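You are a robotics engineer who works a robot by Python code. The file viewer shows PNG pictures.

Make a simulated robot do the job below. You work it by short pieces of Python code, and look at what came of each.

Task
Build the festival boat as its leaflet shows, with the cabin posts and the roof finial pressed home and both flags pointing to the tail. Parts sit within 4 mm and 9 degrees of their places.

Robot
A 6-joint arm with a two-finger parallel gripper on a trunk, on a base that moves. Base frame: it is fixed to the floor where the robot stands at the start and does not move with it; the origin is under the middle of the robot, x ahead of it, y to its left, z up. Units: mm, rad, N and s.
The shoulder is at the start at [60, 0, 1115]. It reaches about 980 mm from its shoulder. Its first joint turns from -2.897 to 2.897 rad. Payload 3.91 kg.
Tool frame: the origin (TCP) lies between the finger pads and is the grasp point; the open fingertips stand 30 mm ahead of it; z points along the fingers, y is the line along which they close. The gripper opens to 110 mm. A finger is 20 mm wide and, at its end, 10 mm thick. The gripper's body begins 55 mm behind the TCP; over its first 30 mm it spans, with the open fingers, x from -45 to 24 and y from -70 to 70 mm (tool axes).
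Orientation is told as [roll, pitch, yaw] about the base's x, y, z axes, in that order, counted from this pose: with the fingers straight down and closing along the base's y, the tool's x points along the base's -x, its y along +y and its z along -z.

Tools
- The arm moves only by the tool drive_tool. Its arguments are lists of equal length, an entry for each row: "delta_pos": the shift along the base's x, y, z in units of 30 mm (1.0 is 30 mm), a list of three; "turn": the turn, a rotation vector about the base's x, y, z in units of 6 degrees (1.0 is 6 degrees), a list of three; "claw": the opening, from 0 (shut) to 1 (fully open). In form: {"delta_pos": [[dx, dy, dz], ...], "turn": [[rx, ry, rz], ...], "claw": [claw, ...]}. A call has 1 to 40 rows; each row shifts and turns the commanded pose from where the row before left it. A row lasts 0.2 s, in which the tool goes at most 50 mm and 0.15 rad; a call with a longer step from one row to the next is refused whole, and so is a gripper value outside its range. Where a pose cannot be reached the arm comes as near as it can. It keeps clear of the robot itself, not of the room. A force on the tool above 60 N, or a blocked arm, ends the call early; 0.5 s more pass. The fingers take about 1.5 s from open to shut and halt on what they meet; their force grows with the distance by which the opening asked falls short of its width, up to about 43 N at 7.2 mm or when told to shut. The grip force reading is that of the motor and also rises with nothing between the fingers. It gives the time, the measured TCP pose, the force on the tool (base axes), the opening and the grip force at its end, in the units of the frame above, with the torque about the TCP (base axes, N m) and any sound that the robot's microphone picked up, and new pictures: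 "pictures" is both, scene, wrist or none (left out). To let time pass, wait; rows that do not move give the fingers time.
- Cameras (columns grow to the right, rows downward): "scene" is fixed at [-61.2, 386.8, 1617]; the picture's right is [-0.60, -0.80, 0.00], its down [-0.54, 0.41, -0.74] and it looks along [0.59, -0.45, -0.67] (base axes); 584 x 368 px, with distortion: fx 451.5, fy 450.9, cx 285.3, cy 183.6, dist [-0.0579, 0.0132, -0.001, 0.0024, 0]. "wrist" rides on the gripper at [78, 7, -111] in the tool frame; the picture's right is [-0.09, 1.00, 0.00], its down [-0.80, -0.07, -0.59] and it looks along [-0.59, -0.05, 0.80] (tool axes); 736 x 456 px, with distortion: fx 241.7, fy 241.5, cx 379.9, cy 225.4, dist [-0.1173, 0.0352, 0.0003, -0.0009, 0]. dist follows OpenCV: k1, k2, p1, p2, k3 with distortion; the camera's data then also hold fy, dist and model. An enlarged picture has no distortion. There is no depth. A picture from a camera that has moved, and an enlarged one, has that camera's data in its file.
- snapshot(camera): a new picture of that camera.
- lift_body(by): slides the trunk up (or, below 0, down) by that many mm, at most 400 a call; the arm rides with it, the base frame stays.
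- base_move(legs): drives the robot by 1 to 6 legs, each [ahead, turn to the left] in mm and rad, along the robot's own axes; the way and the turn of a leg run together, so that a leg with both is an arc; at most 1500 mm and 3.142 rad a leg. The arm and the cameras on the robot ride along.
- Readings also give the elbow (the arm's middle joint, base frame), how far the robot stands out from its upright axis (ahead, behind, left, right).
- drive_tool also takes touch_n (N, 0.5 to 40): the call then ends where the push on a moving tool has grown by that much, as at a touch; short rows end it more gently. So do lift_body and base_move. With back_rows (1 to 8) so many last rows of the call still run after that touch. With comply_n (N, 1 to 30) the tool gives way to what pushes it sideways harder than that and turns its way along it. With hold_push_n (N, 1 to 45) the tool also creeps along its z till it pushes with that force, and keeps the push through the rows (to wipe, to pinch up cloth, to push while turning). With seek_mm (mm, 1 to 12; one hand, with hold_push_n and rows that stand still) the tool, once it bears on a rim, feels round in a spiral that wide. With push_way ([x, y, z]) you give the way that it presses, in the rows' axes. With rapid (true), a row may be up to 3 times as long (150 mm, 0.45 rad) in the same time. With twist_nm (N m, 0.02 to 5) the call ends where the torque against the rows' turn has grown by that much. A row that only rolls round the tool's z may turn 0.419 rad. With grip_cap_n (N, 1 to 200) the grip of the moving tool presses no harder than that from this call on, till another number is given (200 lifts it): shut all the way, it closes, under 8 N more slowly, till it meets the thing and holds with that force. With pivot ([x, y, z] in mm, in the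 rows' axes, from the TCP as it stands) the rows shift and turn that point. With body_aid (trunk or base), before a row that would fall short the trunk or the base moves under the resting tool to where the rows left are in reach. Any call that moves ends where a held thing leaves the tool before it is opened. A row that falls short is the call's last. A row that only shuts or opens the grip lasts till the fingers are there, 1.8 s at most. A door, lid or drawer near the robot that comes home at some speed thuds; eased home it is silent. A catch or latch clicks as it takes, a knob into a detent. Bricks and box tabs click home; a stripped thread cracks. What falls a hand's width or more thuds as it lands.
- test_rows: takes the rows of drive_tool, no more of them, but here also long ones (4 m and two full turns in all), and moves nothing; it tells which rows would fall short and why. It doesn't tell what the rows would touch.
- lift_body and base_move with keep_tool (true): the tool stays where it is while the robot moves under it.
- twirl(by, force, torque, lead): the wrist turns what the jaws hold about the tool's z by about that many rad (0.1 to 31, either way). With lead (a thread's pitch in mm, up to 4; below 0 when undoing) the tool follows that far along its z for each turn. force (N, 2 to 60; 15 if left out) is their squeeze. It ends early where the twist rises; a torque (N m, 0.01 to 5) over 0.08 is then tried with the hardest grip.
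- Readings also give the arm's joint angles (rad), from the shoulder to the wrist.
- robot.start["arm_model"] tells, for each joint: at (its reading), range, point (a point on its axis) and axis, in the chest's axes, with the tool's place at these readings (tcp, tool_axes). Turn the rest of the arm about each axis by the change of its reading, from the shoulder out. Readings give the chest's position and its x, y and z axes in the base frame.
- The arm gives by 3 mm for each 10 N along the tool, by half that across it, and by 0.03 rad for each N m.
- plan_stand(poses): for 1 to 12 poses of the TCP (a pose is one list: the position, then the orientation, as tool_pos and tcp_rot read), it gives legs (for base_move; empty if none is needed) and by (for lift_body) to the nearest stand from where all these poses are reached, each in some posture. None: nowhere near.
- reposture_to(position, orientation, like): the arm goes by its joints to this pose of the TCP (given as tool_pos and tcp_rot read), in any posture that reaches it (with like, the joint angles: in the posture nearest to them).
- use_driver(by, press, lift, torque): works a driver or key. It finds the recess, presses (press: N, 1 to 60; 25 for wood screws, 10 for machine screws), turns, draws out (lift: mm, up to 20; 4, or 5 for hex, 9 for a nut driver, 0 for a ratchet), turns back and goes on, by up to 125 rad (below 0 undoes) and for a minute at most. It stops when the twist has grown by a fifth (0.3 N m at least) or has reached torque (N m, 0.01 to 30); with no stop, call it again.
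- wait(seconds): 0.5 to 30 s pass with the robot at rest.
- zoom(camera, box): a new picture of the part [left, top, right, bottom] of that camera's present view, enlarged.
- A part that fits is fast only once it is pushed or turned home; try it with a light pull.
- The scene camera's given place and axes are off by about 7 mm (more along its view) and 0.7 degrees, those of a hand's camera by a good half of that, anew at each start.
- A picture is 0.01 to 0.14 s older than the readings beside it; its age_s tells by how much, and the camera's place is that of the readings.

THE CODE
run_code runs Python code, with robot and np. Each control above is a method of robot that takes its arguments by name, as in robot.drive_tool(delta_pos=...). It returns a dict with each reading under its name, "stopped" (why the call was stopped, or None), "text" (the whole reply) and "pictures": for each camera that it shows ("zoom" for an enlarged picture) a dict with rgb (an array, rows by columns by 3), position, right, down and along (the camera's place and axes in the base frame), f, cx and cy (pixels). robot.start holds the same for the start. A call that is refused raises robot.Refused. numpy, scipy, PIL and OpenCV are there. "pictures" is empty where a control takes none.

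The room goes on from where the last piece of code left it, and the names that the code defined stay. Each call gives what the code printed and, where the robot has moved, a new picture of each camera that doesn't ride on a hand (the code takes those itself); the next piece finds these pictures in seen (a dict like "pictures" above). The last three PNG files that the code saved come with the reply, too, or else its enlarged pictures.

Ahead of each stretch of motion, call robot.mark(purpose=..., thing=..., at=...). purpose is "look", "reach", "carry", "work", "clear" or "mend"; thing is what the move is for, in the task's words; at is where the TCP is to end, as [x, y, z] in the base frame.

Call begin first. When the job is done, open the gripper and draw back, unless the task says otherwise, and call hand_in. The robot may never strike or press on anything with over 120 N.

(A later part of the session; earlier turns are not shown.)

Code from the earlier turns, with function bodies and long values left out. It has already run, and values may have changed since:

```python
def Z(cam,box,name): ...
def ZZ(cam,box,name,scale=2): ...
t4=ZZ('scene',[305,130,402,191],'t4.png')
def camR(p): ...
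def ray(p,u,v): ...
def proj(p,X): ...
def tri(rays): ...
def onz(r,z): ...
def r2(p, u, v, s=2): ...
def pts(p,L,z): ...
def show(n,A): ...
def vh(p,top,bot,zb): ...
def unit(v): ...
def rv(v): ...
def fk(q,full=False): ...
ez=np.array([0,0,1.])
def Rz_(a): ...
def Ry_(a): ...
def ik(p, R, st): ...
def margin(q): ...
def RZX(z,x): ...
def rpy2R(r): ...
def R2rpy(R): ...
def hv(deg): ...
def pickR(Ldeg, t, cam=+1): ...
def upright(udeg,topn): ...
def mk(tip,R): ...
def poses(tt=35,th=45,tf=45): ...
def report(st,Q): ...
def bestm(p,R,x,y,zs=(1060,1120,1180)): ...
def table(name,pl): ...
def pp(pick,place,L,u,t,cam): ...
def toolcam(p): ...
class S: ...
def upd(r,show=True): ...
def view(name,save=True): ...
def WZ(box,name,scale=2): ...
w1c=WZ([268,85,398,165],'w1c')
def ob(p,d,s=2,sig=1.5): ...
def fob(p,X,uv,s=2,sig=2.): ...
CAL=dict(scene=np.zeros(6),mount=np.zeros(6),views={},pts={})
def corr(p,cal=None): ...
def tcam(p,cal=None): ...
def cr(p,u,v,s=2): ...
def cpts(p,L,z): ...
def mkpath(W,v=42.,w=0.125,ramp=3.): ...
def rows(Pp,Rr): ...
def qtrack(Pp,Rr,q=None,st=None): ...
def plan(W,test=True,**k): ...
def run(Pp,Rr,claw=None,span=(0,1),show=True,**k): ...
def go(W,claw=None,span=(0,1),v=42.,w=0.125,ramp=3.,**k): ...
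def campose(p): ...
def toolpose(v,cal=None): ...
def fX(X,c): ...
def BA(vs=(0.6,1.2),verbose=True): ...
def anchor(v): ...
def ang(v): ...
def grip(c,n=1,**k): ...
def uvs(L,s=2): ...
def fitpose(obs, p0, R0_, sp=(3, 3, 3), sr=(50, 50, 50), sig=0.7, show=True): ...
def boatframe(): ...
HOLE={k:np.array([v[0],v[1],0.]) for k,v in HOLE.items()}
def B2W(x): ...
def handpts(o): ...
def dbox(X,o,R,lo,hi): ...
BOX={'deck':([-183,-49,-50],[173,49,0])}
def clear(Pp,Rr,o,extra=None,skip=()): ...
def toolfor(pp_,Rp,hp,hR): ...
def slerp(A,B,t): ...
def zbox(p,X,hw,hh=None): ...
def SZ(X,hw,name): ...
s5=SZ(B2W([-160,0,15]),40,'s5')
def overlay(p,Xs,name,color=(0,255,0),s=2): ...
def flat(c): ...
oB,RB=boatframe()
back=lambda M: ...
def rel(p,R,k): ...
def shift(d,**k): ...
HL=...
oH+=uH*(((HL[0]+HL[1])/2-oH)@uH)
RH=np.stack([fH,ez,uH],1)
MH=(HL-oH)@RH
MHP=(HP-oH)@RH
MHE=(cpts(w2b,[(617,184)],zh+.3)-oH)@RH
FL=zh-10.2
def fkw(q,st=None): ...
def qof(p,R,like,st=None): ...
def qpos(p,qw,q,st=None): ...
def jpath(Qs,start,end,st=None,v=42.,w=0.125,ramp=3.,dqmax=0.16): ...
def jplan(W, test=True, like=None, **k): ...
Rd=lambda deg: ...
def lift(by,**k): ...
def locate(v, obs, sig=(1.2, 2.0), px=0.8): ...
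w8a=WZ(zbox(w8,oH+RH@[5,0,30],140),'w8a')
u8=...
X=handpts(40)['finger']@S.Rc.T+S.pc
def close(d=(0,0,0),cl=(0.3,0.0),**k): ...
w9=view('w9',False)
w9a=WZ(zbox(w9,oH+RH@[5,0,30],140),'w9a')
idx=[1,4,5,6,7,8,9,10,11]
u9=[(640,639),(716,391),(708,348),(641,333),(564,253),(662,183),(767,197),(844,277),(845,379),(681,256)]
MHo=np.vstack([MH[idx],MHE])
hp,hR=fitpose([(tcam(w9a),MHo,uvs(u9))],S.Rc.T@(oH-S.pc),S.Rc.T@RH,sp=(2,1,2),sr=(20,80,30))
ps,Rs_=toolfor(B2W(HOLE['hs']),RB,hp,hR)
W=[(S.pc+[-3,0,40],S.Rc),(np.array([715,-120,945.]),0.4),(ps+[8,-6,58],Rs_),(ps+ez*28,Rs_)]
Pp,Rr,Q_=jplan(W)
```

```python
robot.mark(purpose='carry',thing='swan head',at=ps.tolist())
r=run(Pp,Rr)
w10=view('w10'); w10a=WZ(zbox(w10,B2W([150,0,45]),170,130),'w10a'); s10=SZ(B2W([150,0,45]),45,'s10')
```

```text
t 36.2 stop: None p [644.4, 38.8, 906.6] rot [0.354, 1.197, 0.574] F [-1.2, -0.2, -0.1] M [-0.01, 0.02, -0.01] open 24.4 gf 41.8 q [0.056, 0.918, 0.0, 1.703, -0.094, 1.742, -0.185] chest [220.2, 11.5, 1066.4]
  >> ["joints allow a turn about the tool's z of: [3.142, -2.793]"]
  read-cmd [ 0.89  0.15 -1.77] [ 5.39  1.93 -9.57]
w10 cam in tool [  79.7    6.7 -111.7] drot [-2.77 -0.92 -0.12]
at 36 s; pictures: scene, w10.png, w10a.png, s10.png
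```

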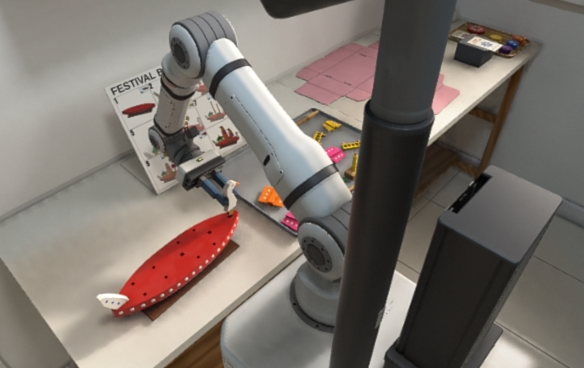

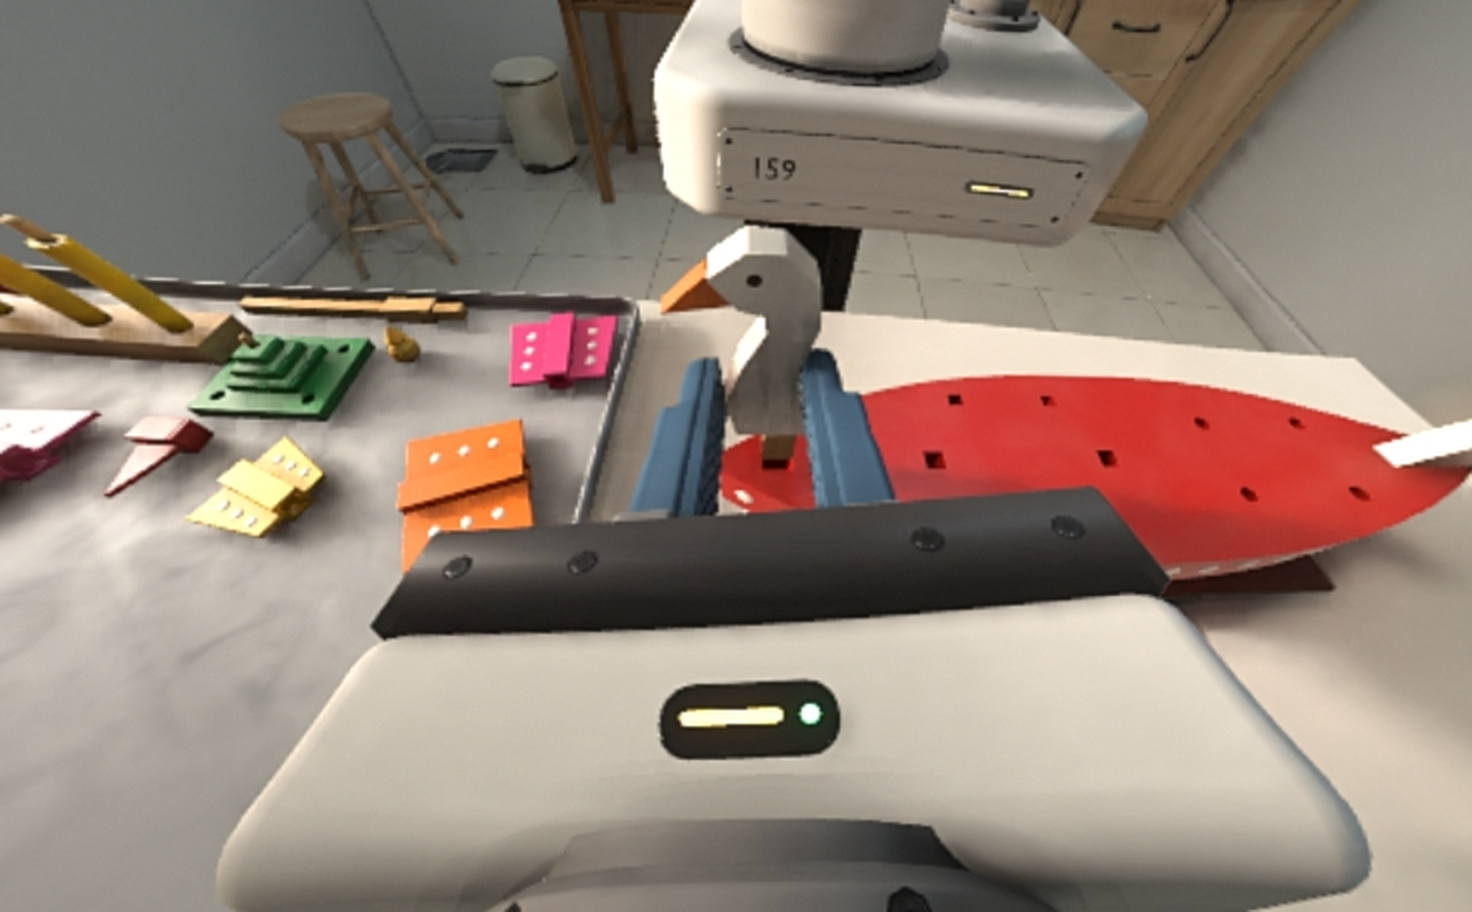

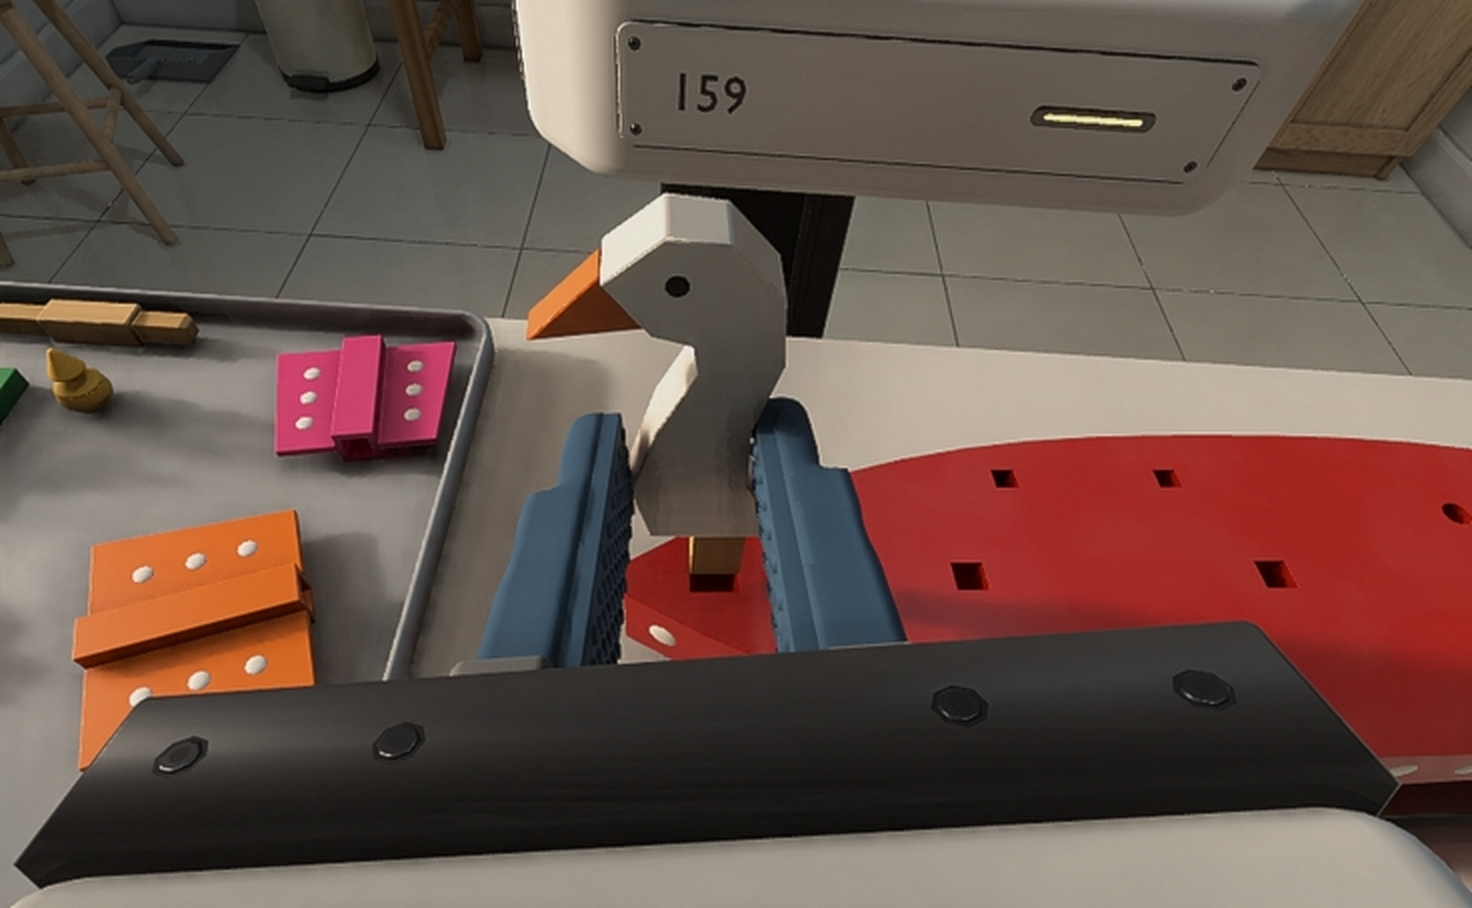

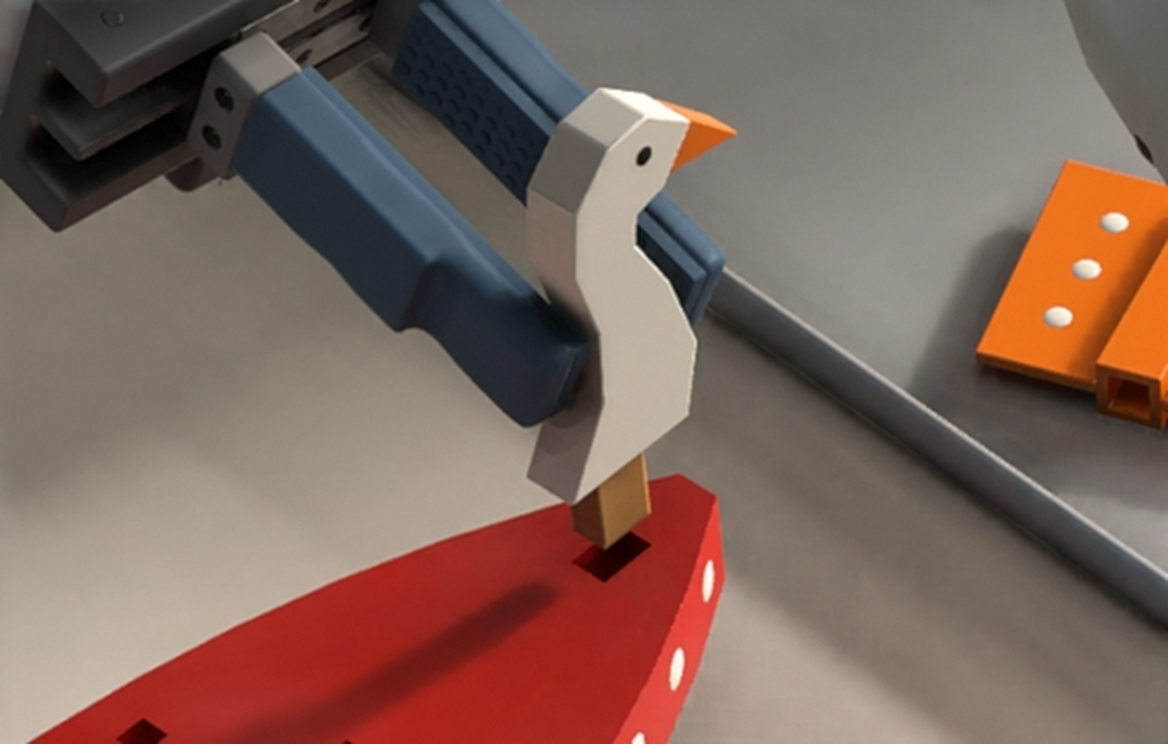

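```python
ob(w10a,{'r2':(1004.5,478.5),'r1':(1167,478),'m2':(969.5,575.5),'m1':(1275.5,574),'pC':(1456,513),'k1':(312,373),'k2':(308,397),'k3':(304,423),'k4':(415,366),'k5':(414,389),'k6':(412,414),'o1':(142,574),'o2':(196,561),'o3':(247,548),'o5':(198,680),'o6':(255,664),'fin':(50,348)})
s=BA(vs=(1.0,2.0)); oB,RB=boatframe(); print(oB,ang(RB[:,0])); anchor('w10')
print('slot',(np.array([onz(cr(w10a,689,591),oB[2]),onz(cr(w10a,739,591),oB[2])]+[onz(cr(s10,*u),oB[2]) for u in((572,562),(605,582),(651,545))])-oB)@RB)
ow=(corr(w10a),np.vstack([MH[[1,7,8,9,10,6,5]],MHE]),uvs([(651,534),(601,284),(664,243),(733,245),(785,298),(650,336),(695,347),(677,286)]))
os_=(corr(s10),np.vstack([back(MH[[0,1,2,3,4,7,8,9,10,11,12,13]]),back(MHE),MH[[0,8,10]]]),uvs([(576,504),(689,414),(696,340),(672,288),(636,245),(689,121),(647,114),(607,149),(577,213),(577,280),(598,331),(604,400),(643,155),(527,476),(600,87),(528,187)]))
pH,RHw=fitpose([ow,os_],S.pc+S.Rc@hp,S.Rc@hR)
rel(pH,RHw,'hs'); print('peg tip',(pH+RHw@[0,0,-19.7]-oB)@RB)
for cam,L_ in((w10a,[(691,572),(740,572)]),(s10,[(605,549),(650,513)])):
    print([(onz(cr(cam,*u),pH[2]-18)-oB)@RB for u in L_])
```

```text
rms 0.44183129728782905 scene [ -6.22   2.55   2.62 -12.69  -4.29  -0.37] mount [-0.47  1.54  1.09  0.43  1.64 -5.95] misc [ 1.12 -0.  ]
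w0 [ 0.33 -0.05 -0.16 -0.14 -1.02 -0.42]
w1 [-0.93  0.01  0.29  0.75  1.39  0.76]
w10 [-0.07  0.65  1.06 -0.47  1.13 -0.21]
w2 [-1.04 -0.11 -0.4  -0.1  -0.16 -0.78]
w3 [ 0.3  -0.63  0.49 -0.3  -0.14  0.06]
w5 [-0.05  0.98  0.5   0.86  0.2   0.23]
w7 [ 0.77  1.21  0.16  0.5  -0.79 -0.05]
fing [array([ 1.57, -0.61]), array([-0.89,  4.05]), array([-2.58, -1.91]), array([0.03, 0.77]), array([-0.33, -1.34]), array([-0.8 , -0.73]), array([-1.04, -1.45]), array([-1.33, -1.81]), array([ 0.32, -1.72])]
sf [array([-3.2 ,  1.21]), array([ 1.04, -0.24]), array([-2.17, -0.09]), array([-2.01,  0.38])]
[579.64 186.37 850.22] -76.12393564707365
slot [[156.44   3.91   0.  ]
 [143.72   4.02   0.  ]
 [143.79   3.93   0.  ]
 [143.92  -4.3    0.  ]
 [156.01  -4.27   0.  ]]
fit d [ 0.3  -1.4  -0.5  -6.17 -1.51 13.53] sd [0.14 0.15 0.08 2.69 2.34 5.44] res px [-1.4 -2.  -0.6 -0.7  0.6 -3.3 -2.8  1.7 -3.9 -0.9  0.8  0.  -3.9 -2.6 -1.1  0.1 -2.2 -1.  -2.8  0.3 -1.4  0.  -4.6 -6.5 -3.2 -0.8 -2.7 -1.5 -2.4  1.2 -0.6
 -0.5 -1.6  0.3 -3.2 -0.8  1.5  4.8 -1.3  4.  -0.9 -0.   5.7  2.2  1.8  4.4  4.8  1.9]
part in boat frame rel. hole [ 0.47 -0.78 26.43] rot deg [-0.57  0.23  0.29]
peg tip [150.4   -0.97   6.73]
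[array([156.29,   3.62,   8.43]), array([144.26,   3.71,   8.43])]
[array([144.43,  -4.74,   8.43]), array([156.19,  -4.71,   8.43])]
at 36 s; pictures: none, as the robot has not moved
```

```python
def moved(pp_,Rp,pt,Rt_):
    D=Rt_@Rp.T; return pt+D@(S.pc-pp_),D@S.Rc
pt_,Rt_=moved(pH,RHw,B2W([150.1,-0.1,0]),RB)
r=go([(pt_+[0,0,22.5],Rt_),(pt_+[0,0,16],Rt_),(pt_+[0,0,-0.3],Rt_)],v=4,touch_n=7)
s11=SZ(B2W([150,0,25]),40,'s11')
```

```text
t 38.5 stop: None p [644.0, 39.2, 881.9] rot [0.333, 1.196, 0.556] F [-0.1, -0.4, 0.3] M [0.0, 0.0, -0.01] open 24.4 gf 41.7 q [0.054, 0.969, 0.0, 1.688, -0.093, 1.7, -0.175] chest [219.9, 11.5, 1066.4]
  >> ["joints allow a turn about the tool's z of: [3.142, -2.793]"]
  read-cmd [-0.45  0.61  0.94] [-3.48  2.59  6.56]
at 39 s; pictures: scene, s11.png
```

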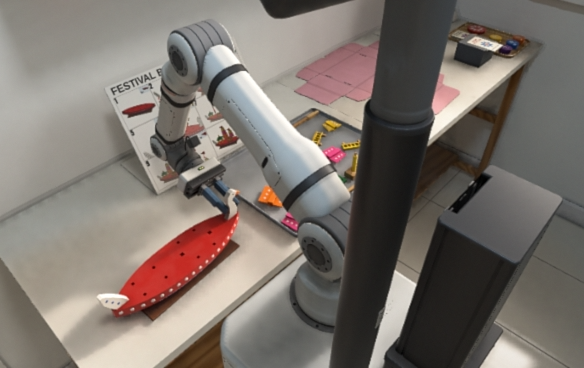

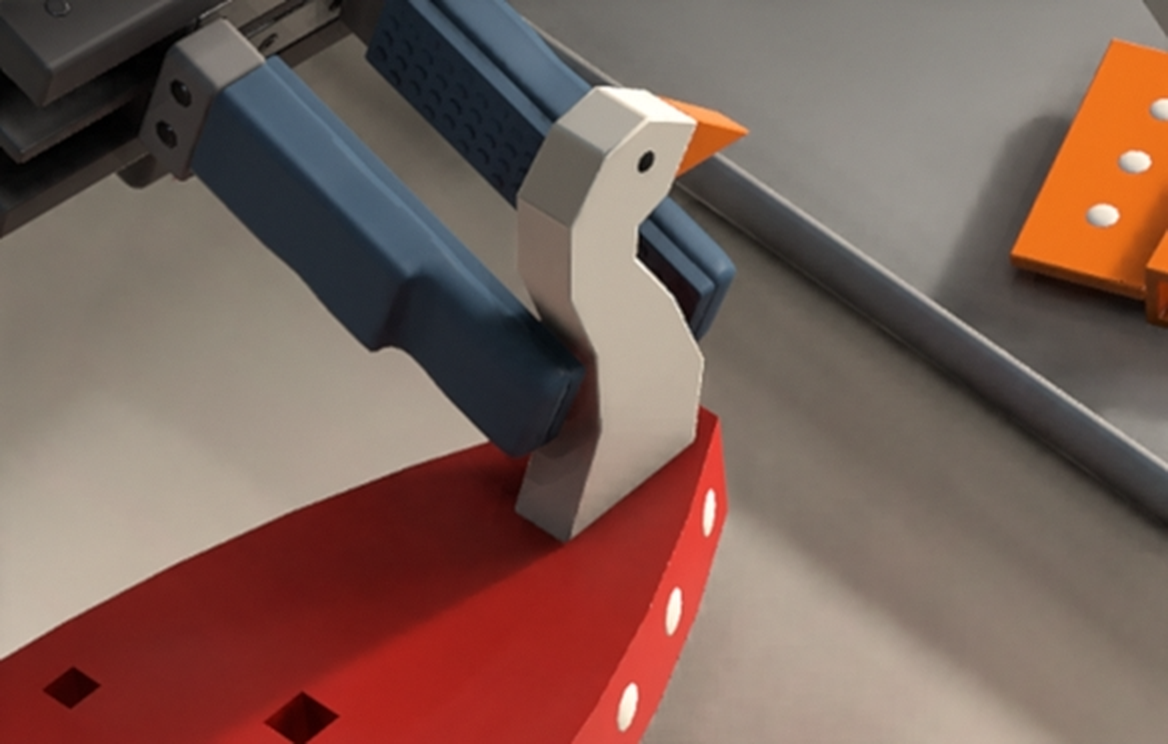

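```python
BOX['head']=([136,-6,0],[192,6,74])
POST=[]
for a_,b_,c_,d_,e_ in zip([(607,277),(728,188),(842,103),(952,22)],[(1126,520),(844,552),(566,580),(290,611)],[(603,314),(723,226),(838,141),(947,61)],[(1129,508),(850,536),(576,565),(305,595)],[(581,497),(698,405),(808,319),(918,236)]):
    top=tri([cr(t4,*a_),cr(w1c,*b_)]); bt=tri([cr(t4,*c_),cr(w1c,*d_)]); print(top,bt,onz(cr(t4,*e_),CAL['pts']['blk'][2])); POST.append(bt[0])
print('dia',np.linalg.norm(onz(cr(w1c,1092,508),POST[0][2])-onz(cr(w1c,1166,508),POST[0][2])),'hole',np.linalg.norm(onz(cr(s5,921,310),oB[2])-onz(cr(s5,974,310),oB[2])))
Rp=Rd(12)
pgP=POST[0]+[0,0,-8]
back1=S.pc-24*S.Rc[:,2]+[0,0,2]
W=[(back1,S.Rc),(back1+[14,-20,50],0.12),(np.array([650,-190,975.]),0.8),(pgP+[0,0,62],Rp),(pgP+[0,0,35],Rp),(pgP,Rp)]
Pp,Rr,Q_=jplan(W,v=38); clear(Pp[2:],Rr[2:],30); print(Q_[::3]); print(Pp[-8:]-pgP)
```

```text
(array([ 585.83, -335.86,  882.83]), [0.35, 0.35]) (array([ 586.27, -335.99,  872.35]), [0.1, 0.1]) [ 584.94 -335.42  820.51]
(array([ 592.91, -379.9 ,  883.46]), [0.08, 0.08]) (array([ 593.34, -380.47,  872.3 ]), [0.04, 0.04]) [ 592.8  -380.5   820.51]
(array([ 599.78, -423.54,  884.05]), [0.22, 0.22]) (array([ 600.45, -424.71,  872.48]), [0.07, 0.07]) [ 600.35 -424.45  820.51]
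(array([ 607.22, -467.73,  883.93]), [0.16, 0.16]) (array([ 608.17, -469.37,  871.62]), [0.03, 0.03]) [ 607.36 -469.27  820.51]
dia 11.787649633344635 hole 7.523896278541446
rows 20 min margin 0.24 min|q6| 0.51 end q [ 1.02  0.6   0.    2.03  0.    0.51 -1.07]
every row is in reach
close: {('finger', 'deck'): (19.4, 0), ('finger', 'head'): (11.9, 0), ('wrist', 'leaf'): (0.3, 0), ('finger', 'posts'): (-17.7, 18), ('finger', 'roof'): (8.2, 18), ('finger', 'table'): (28.4, 18)}
[[ 0.06  0.97  0.    1.69 -0.09  1.7  -0.18]
 [ 0.07  0.9   0.    1.64 -0.08  1.72 -0.22]
 [ 0.19  0.67  0.    1.76 -0.07  1.49 -0.39]
 [ 0.39  0.48  0.    1.93 -0.04  1.19 -0.64]
 [ 0.66  0.36  0.    2.04 -0.02  0.87 -0.89]
 [ 0.9   0.4   0.    2.03 -0.    0.75 -1.02]
 [ 1.02  0.55  0.    2.03  0.    0.56 -1.07]]
[[ 55.89 113.2  108.01]
 [ 42.13  79.51 103.02]
 [ 25.09  47.91  95.26]
 [  7.06  18.59  82.53]
 [  0.42  -0.52  55.07]
 [ -0.03   0.    24.44]
 [ -0.1    0.09   6.06]
 [  0.     0.     0.  ]]
at 39 s; pictures: scene
```

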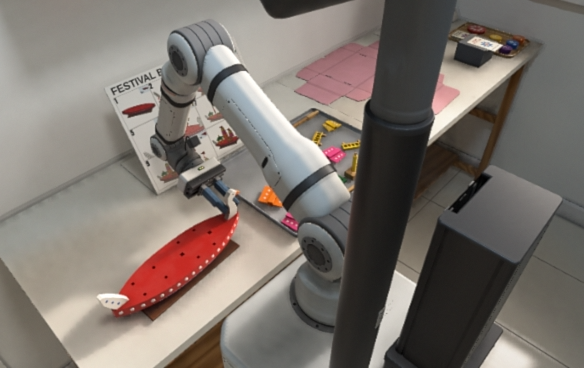

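```python
nB=RB[:,1]
back1=S.pc+13*nB+[0,0,14]
W=[(back1,S.Rc),(back1+8*nB+[4,-14,50],0.14),(np.array([645,-190,980.]),0.8),(pgP+[0,0,66],Rp),(pgP+[0,0,35],Rp),(pgP,Rp)]
Pp,Rr,Q_=jplan(W,v=38); clear(Pp[:12],Rr[:12],36)
robot.mark(purpose='clear',thing='swan head',at=back1.tolist())
grip(0.33)
robot.mark(purpose='reach',thing='cabin post',at=pgP.tolist())
r=run(Pp,Rr,claw=0.27,span=(0.4,0.7))
w12=view('w12',False); w12a=WZ(zbox(w12,POST[0]+[0,-10,-28],130),'w12a'); s12=SZ(B2W([150,0,25]),40,'s12')
overlay(w12a,[np.array(POST),np.array(POST)-[0,0,52]],'w12a')
```

```text
rows 20 min margin 0.27 min|q6| 0.51 end q [ 1.02  0.6   0.    2.03  0.    0.51 -1.07]
every row is in reach
close: {('finger', 'deck'): (8.9, 0), ('finger', 'head'): (-5.9, 1), ('wrist', 'leaf'): (12.2, 1)}
t 39.1 stop: None p [643.4, 39.9, 882.5] rot [0.312, 1.191, 0.539] F [-0.1, -0.1, -0.9] M [0.01, -0.01, -0.03] open 36.4 gf 0.0 q [0.052, 0.965, 0.0, 1.693, -0.093, 1.693, -0.168] chest [220.1, 11.4, 1066.4]
  >> ['mean force: [-0.08, -0.18, 0.33]', "joints allow a turn about the tool's z of: [3.142, -2.793]"]
t 43.5 stop: None p [586.4, -336.0, 865.9] rot [-0.008, -0.003, 0.214] F [0.1, 0.0, 0.4] M [-0.03, 0.03, 0.05] open 29.7 gf 0.1 q [1.016, 0.599, 0.0, 2.035, 0.0, 0.497, -1.072] chest [219.9, 11.3, 1066.4]
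  >> ["joints allow a turn about the tool's z of: [4.014, -1.92]"]
  read-cmd [ 0.13 -0.01  1.55] [-7.19 -4.61  4.55]
w12 cam in tool [  78.69    7.48 -111.4 ] drot [-0.5  -0.85 -2.38]
at 43 s; pictures: scene, s12.png, w12a.png
```

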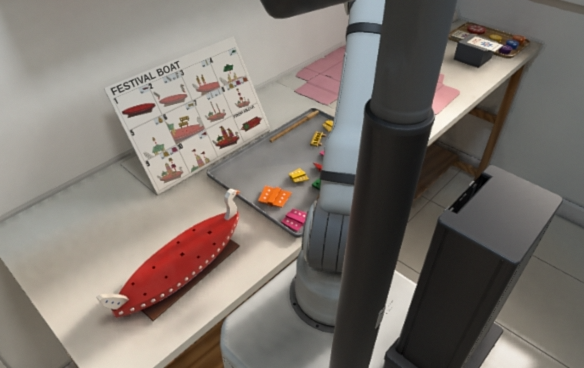

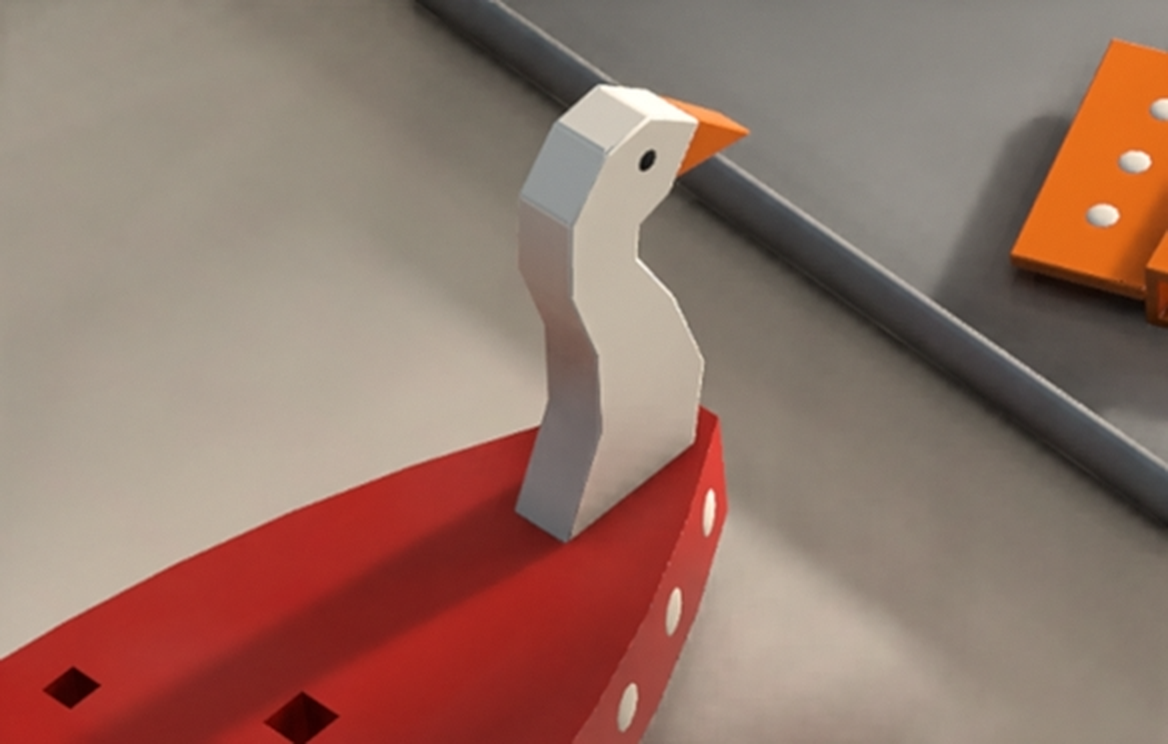

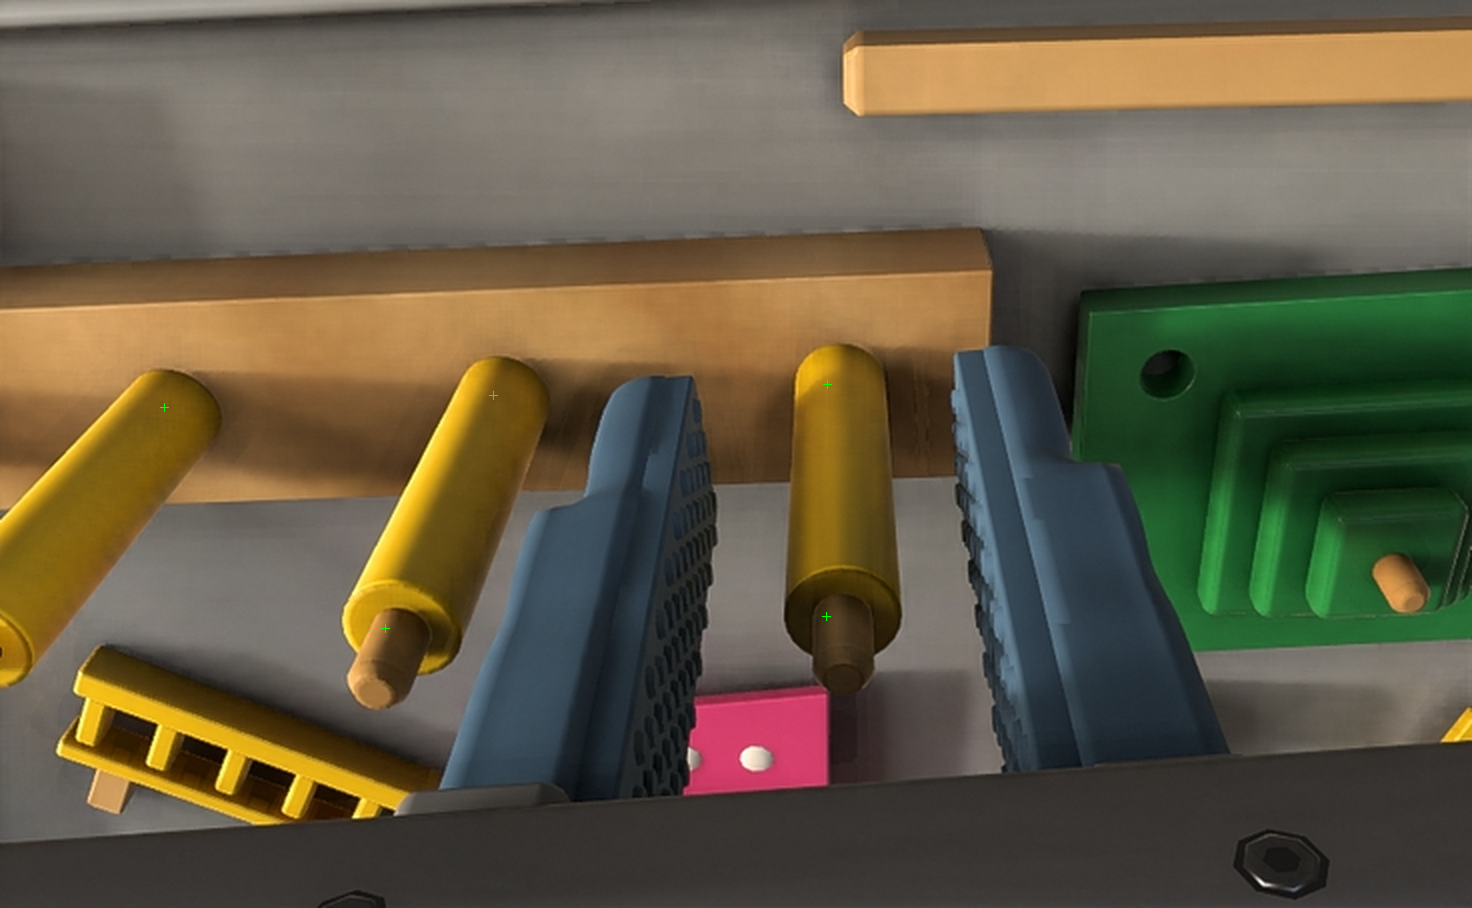

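```python
Pn=CAL['pts']
ob(w12a,{'rfb':(1168,373),'blk':(992,270),'blk0':(981,229),'rfB':(1085,312),'q3':(756,758)})
locate('w12',[(w12a,np.array([Pn['rfb'],Pn['blk'],Pn['blk0'],Pn['rfB'],Pn['q3'],POST[0],POST[1]]),uvs([(1168,373),(992,270),(981,229),(1085,312),(756,758),(843,613),(402,626)]))])
top=onz(cr(w12a,843,613),872.3); bot=onz(cr(w12a,841,385),820.5); print('post in tool',S.Rc.T@(top-S.pc),S.Rc.T@(bot-S.pc))
```

```text
w12 corr [-1.55  0.27 -0.7  -0.72  0.2  -0.09] res px [-2.9  0.5  0.8 -1.8 -0.7 -0.4  3.4  0.   0.2  0.1 -1.6  1.1  0.7  0.2] 
  true-cmd [-0.81 -1.16  2.59] [-5.36 -3.17  2.96] true-read [-0.94 -1.15  1.04]
post in tool [-0.96  1.11 -5.37] [-1.05  1.47 46.43]
at 43 s; pictures: none, as the robot has not moved
```

```python
close(S.Rc@[-0.3,1.4,0],(0.19,0.11,0.0))
hpP=np.array([-0.8,0,46.4])   # foot of the post body in the tool frame
def post_carry(k,hov=21):
    Rt_=Rd(ang(RB[:,1])); ps=B2W(HOLE[k])-Rt_@hpP
    W=[(S.pc+[0,0,24],S.Rc),(S.pc+[12,8,80],S.Rc),(np.array([655,-120,995.]),S.Rc),(np.array([645,110,1000.]),Rt_),(ps+[6,-10,hov+55],Rt_),(ps+[0,0,hov],Rt_)]
    robot.mark(purpose='carry',thing='cabin post',at=ps.tolist())
    Pp,Rr,Q_=plan(W,v=46)
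    clear(Pp[3:],Rr[3:],12,extra=np.array([hpP+[0,0,15],hpP]),skip=('posts',))
    return Pp,Rr
Pp,Rr=post_carry('pB')
r=run(Pp,Rr)
w13=view('w13',False); w13a=WZ(zbox(w13,B2W(HOLE['pB']+[10,-5,20]),130),'w13a'); s13=SZ(B2W(HOLE['pB']+[0,0,15]),40,'s13')
```

```text
t 44.3 stop: None p [585.9, -334.7, 865.7] rot [-0.011, -0.003, 0.204] F [0.2, 0.3, 0.9] M [0.04, 0.0, -0.02] open 11.1 gf 42.9 q [1.014, 0.597, 0.0, 2.042, -0.002, 0.494, -1.059] chest [219.8, 11.4, 1066.4]
rows 21 min margin 0.30 max dq 0.12 min|q6| 0.50 end q [-0.62  0.39  0.    2.22 -0.    0.53  0.53]
every row is in reach
close: {('part', 'head'): (26.8, 8), ('finger', 'tail'): (10.4, 18), ('part', 'deck'): (6.0, 18)}
t 49.1 stop: None p [566.9, 306.2, 915.3] rot [0.002, 0.003, 0.236] F [-0.1, 0.8, 0.4] M [0.05, 0.01, -0.02] open 11.1 gf 43.2 q [-0.62, 0.394, 0.0, 2.224, 0.005, 0.522, 0.532] chest [219.8, 11.5, 1066.4]
  >> ["joints allow a turn about the tool's z of: [2.443, -3.491]"]
  read-cmd [-3.08  0.67 -2.32] [ 1.23  3.39 -6.19]
w13 cam in tool [  77.93    6.03 -111.05] drot [ 2.23 -2.71 -1.14]
at 49 s; pictures: scene, w13a.png, s13.png
```

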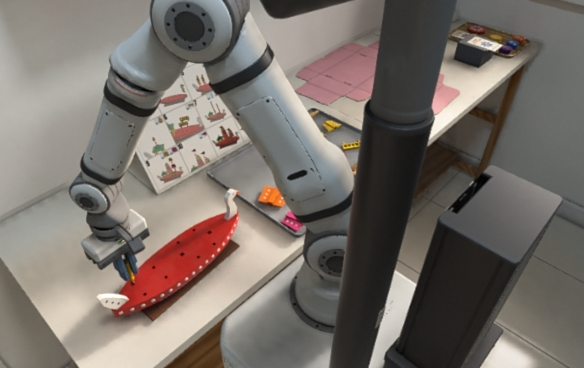

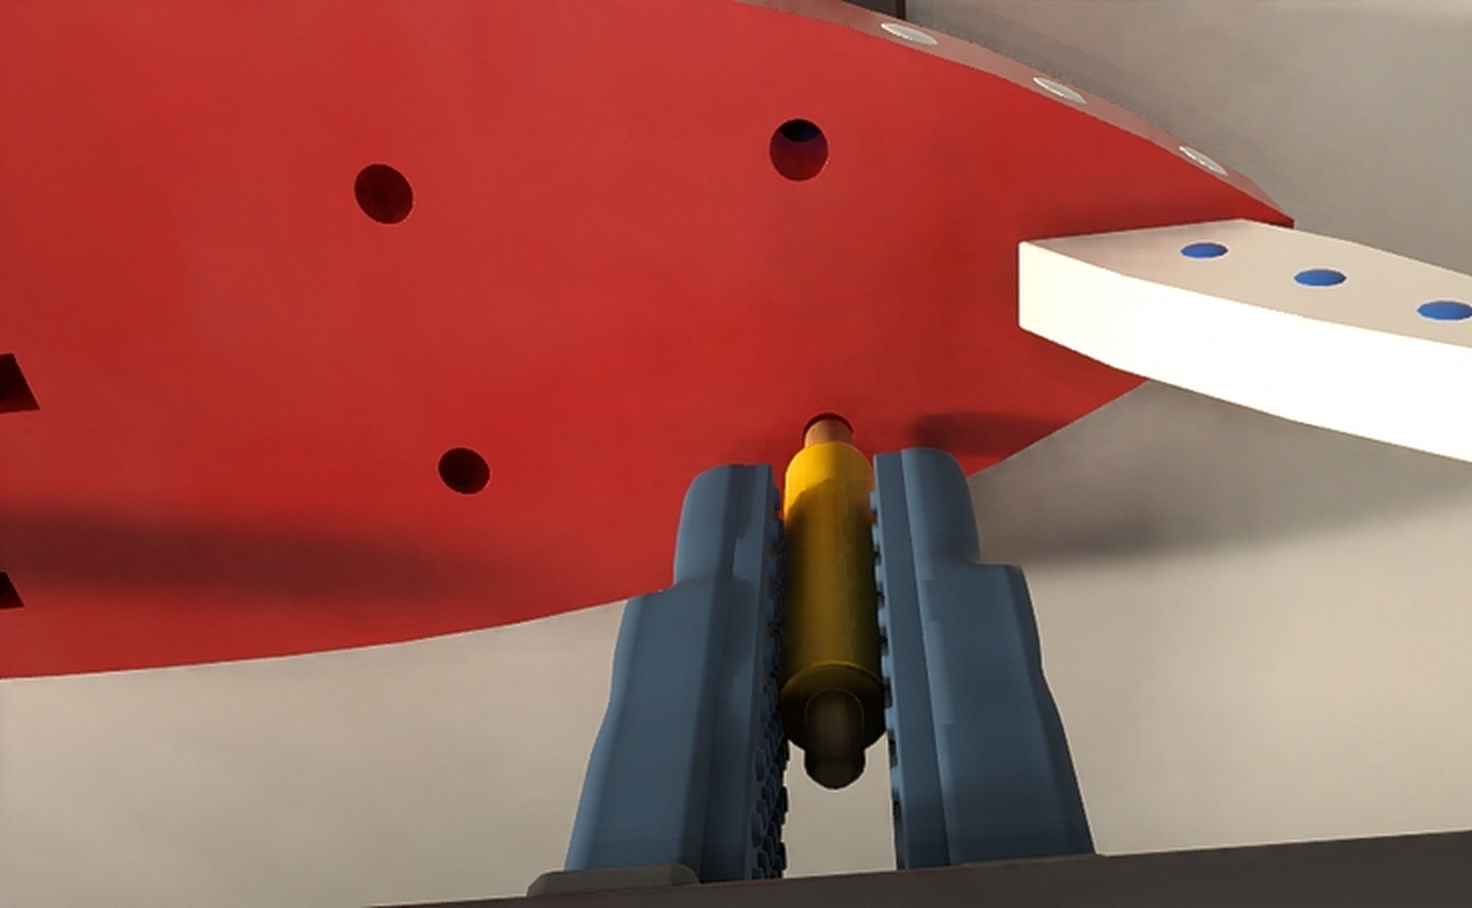

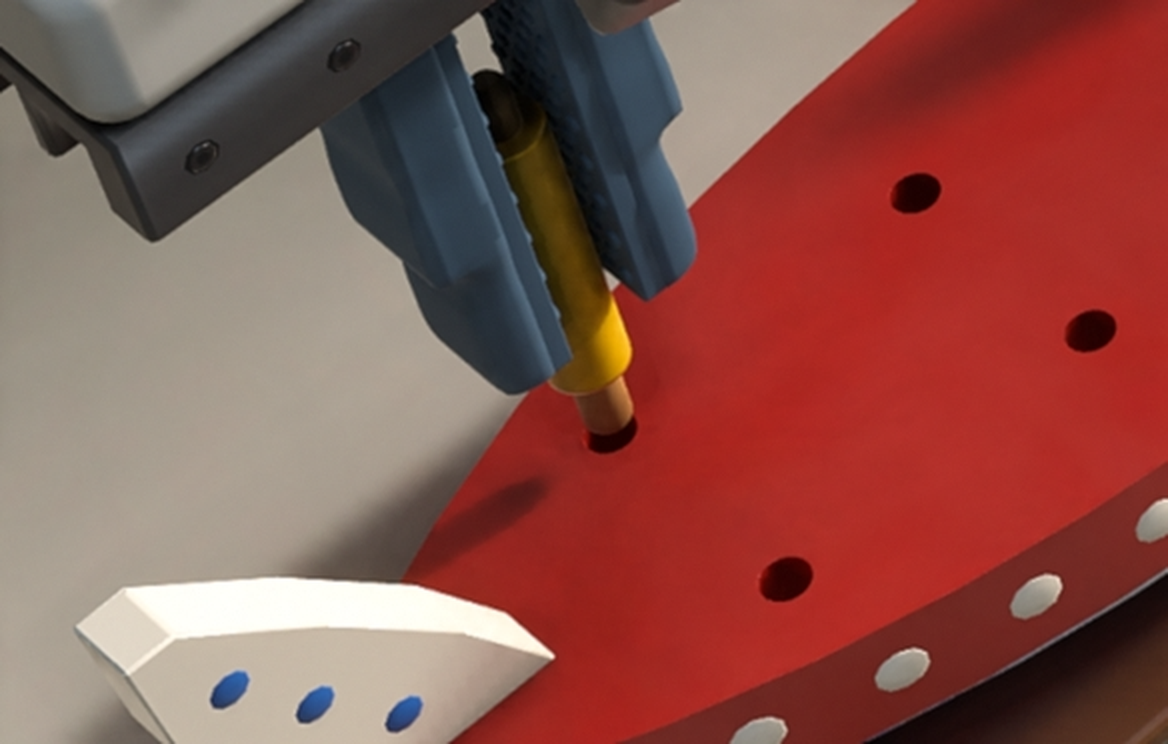

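```python
ob(w13a,{'pA':(799,150),'pC':(384,194),'pD':(464,470.5)})
def hw_(ks): return np.array([B2W(HOLE[k]) for k in ks])
locate('w13',[(w13a,hw_(['pA','pC','pD']),uvs([(799,150),(384,194),(464,470.5)]))])
def intool(p,uv,z):
    o,d=r2(tcam(p),*uv); return o+d*(z-o[2])/d[2]
print('top',intool(w13a,(833,706),-5.4),'foot edge',intool(w13a,(829,441),46.4))
def circ(c,r,R=np.eye(3),n=16): a=np.arange(n)*2*np.pi/n; return c+np.stack([r*np.cos(a),r*np.sin(a),0*a],1)@R.T
def postviz(x,pics,z=46.4):
    f=S.pc+S.Rc@[x,0,z]; ax=S.Rc[:,2]
    for p,n in pics: overlay(p,[circ(f,6),circ(f-51.8*ax,6),circ(f+12*ax,3.5)],n)
    print('foot in boat',(f-oB)@RB,'tilt',np.degrees(RB.T@-ax)[:2])
postviz(-0.9,[(w13a,'w13a'),(s13,'s13')])
```

```text
w13 corr [-0.7   0.15  0.49  0.15  0.01  0.53] res px [-0.7 -0.2  0.1  0.1  0.6  0.2] 
  true-cmd [-2.07 -0.49 -2.39] [ 4.09  1.42 -5.06] true-read [ 1.01 -1.15 -0.07]
top [-0.96  0.16 -5.4 ] foot edge [ 4.74  0.48 46.4 ]
foot in boat [-118.22   17.95   18.61] tilt [0.25 0.02]
at 49 s; pictures: w13a.png, s13.png
```

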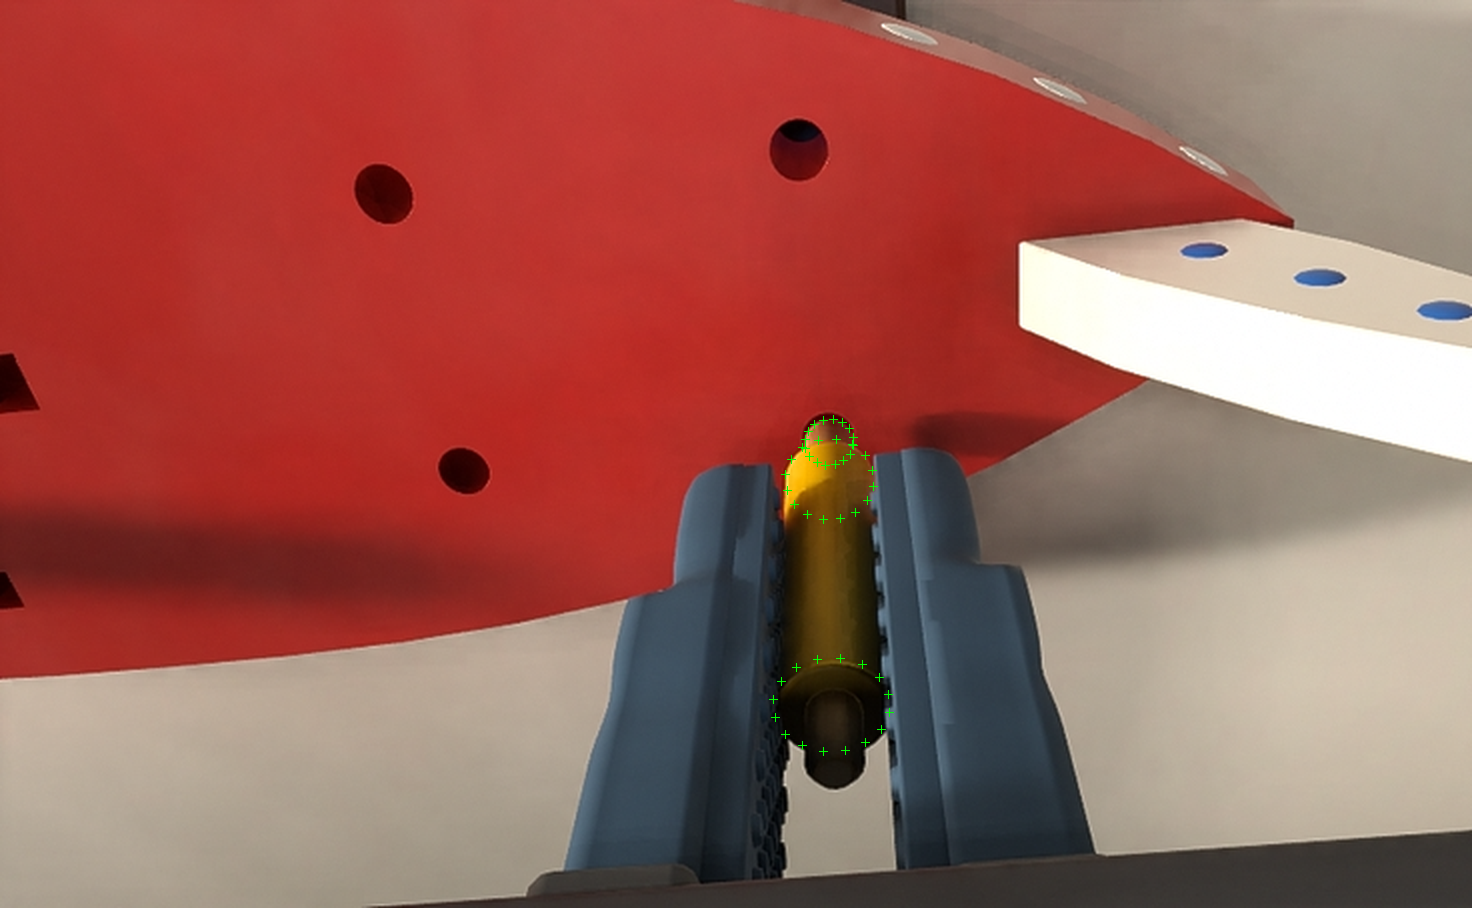

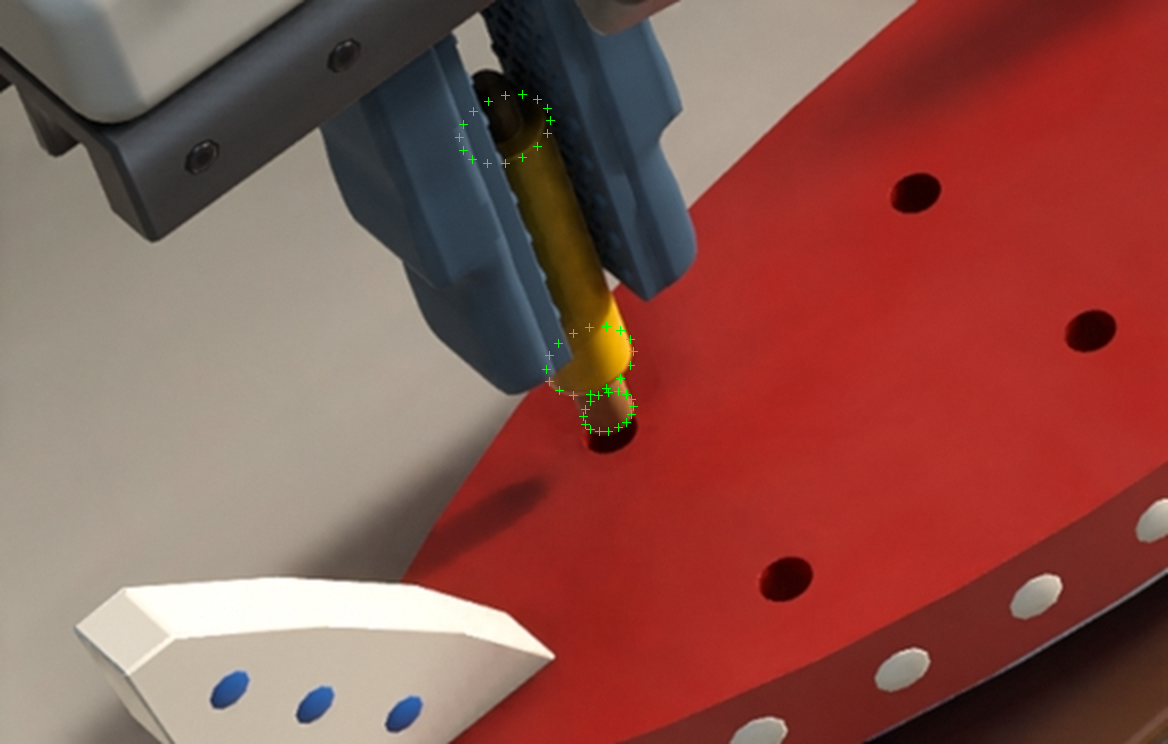

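```python
d1=RB@np.array([0.35,2.0,0]); zseat=S.pc[2]-18.6
r=go([(S.pc+d1+[0,0,-3],S.Rc),(S.pc+d1+[0,0,-7],S.Rc),(S.pc+d1+[0,0,-20],S.Rc)],v=4,touch_n=8)
print('above seat',S.p[2]-zseat)
s14=SZ(B2W(HOLE['pB']+[0,0,10]),30,'s14')
```

```text
t 51.2 stop: None p [572.3, 306.6, 896.7] rot [0.0, 0.004, 0.236] F [-2.6, -2.4, 2.8] M [-0.07, -0.03, 0.01] open 11.1 gf 43.1 q [-0.618, 0.443, 0.0, 2.22, 0.003, 0.483, 0.532] chest [219.6, 11.1, 1066.4]
  >> ["joints allow a turn about the tool's z of: [2.443, -3.491]", 'heard: snap']
  read-cmd [2.36 1.41 1.47] [-5.04  2.49 -1.11]
above seat 0.06829000026891663
at 51 s; pictures: scene, s14.png
```

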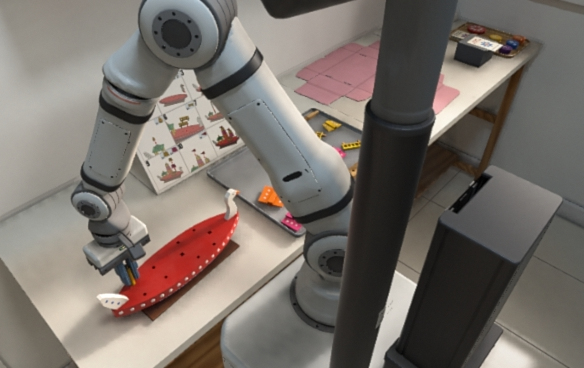

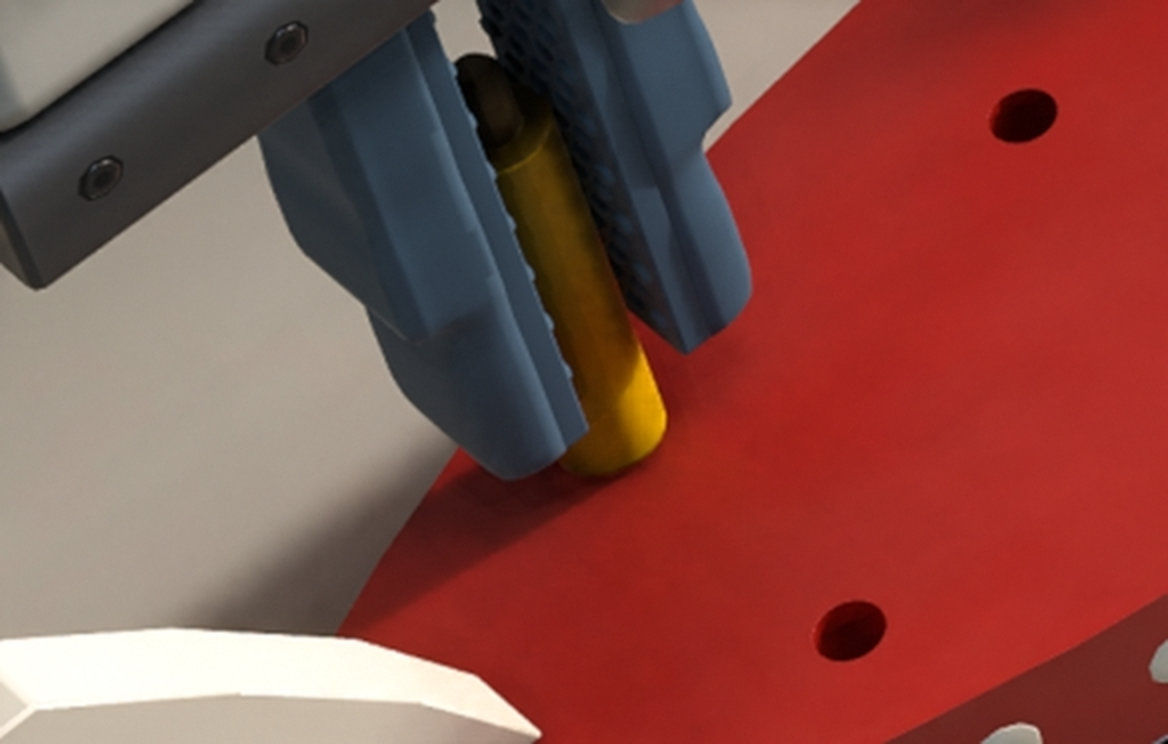

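```python
robot.mark(purpose='work',thing='cabin post',at=S.pc.tolist())
r=shift([0,0,-4],v=2,touch_n=15)
s15=SZ(B2W(HOLE['pB']+[0,0,25]),30,'s15'); f=B2W(HOLE['pB']); overlay(s15,[circ(f,6),circ(f+[0,0,51.8],6)],'s15')
```

```text
t 52.7 stop: None p [572.1, 306.3, 896.4] rot [0.0, 0.004, 0.236] F [-2.8, -3.3, 11.5] M [-0.12, 0.1, -0.02] open 11.1 gf 42.7 q [-0.618, 0.445, 0.0, 2.22, 0.003, 0.482, 0.532] chest [218.6, 11.1, 1067.4]
  >> ["joints allow a turn about the tool's z of: [2.443, -3.491]"]
  read-cmd [2.16 1.11 5.17] [-5.04  2.49 -1.11]
at 53 s; pictures: scene, s15.png
```

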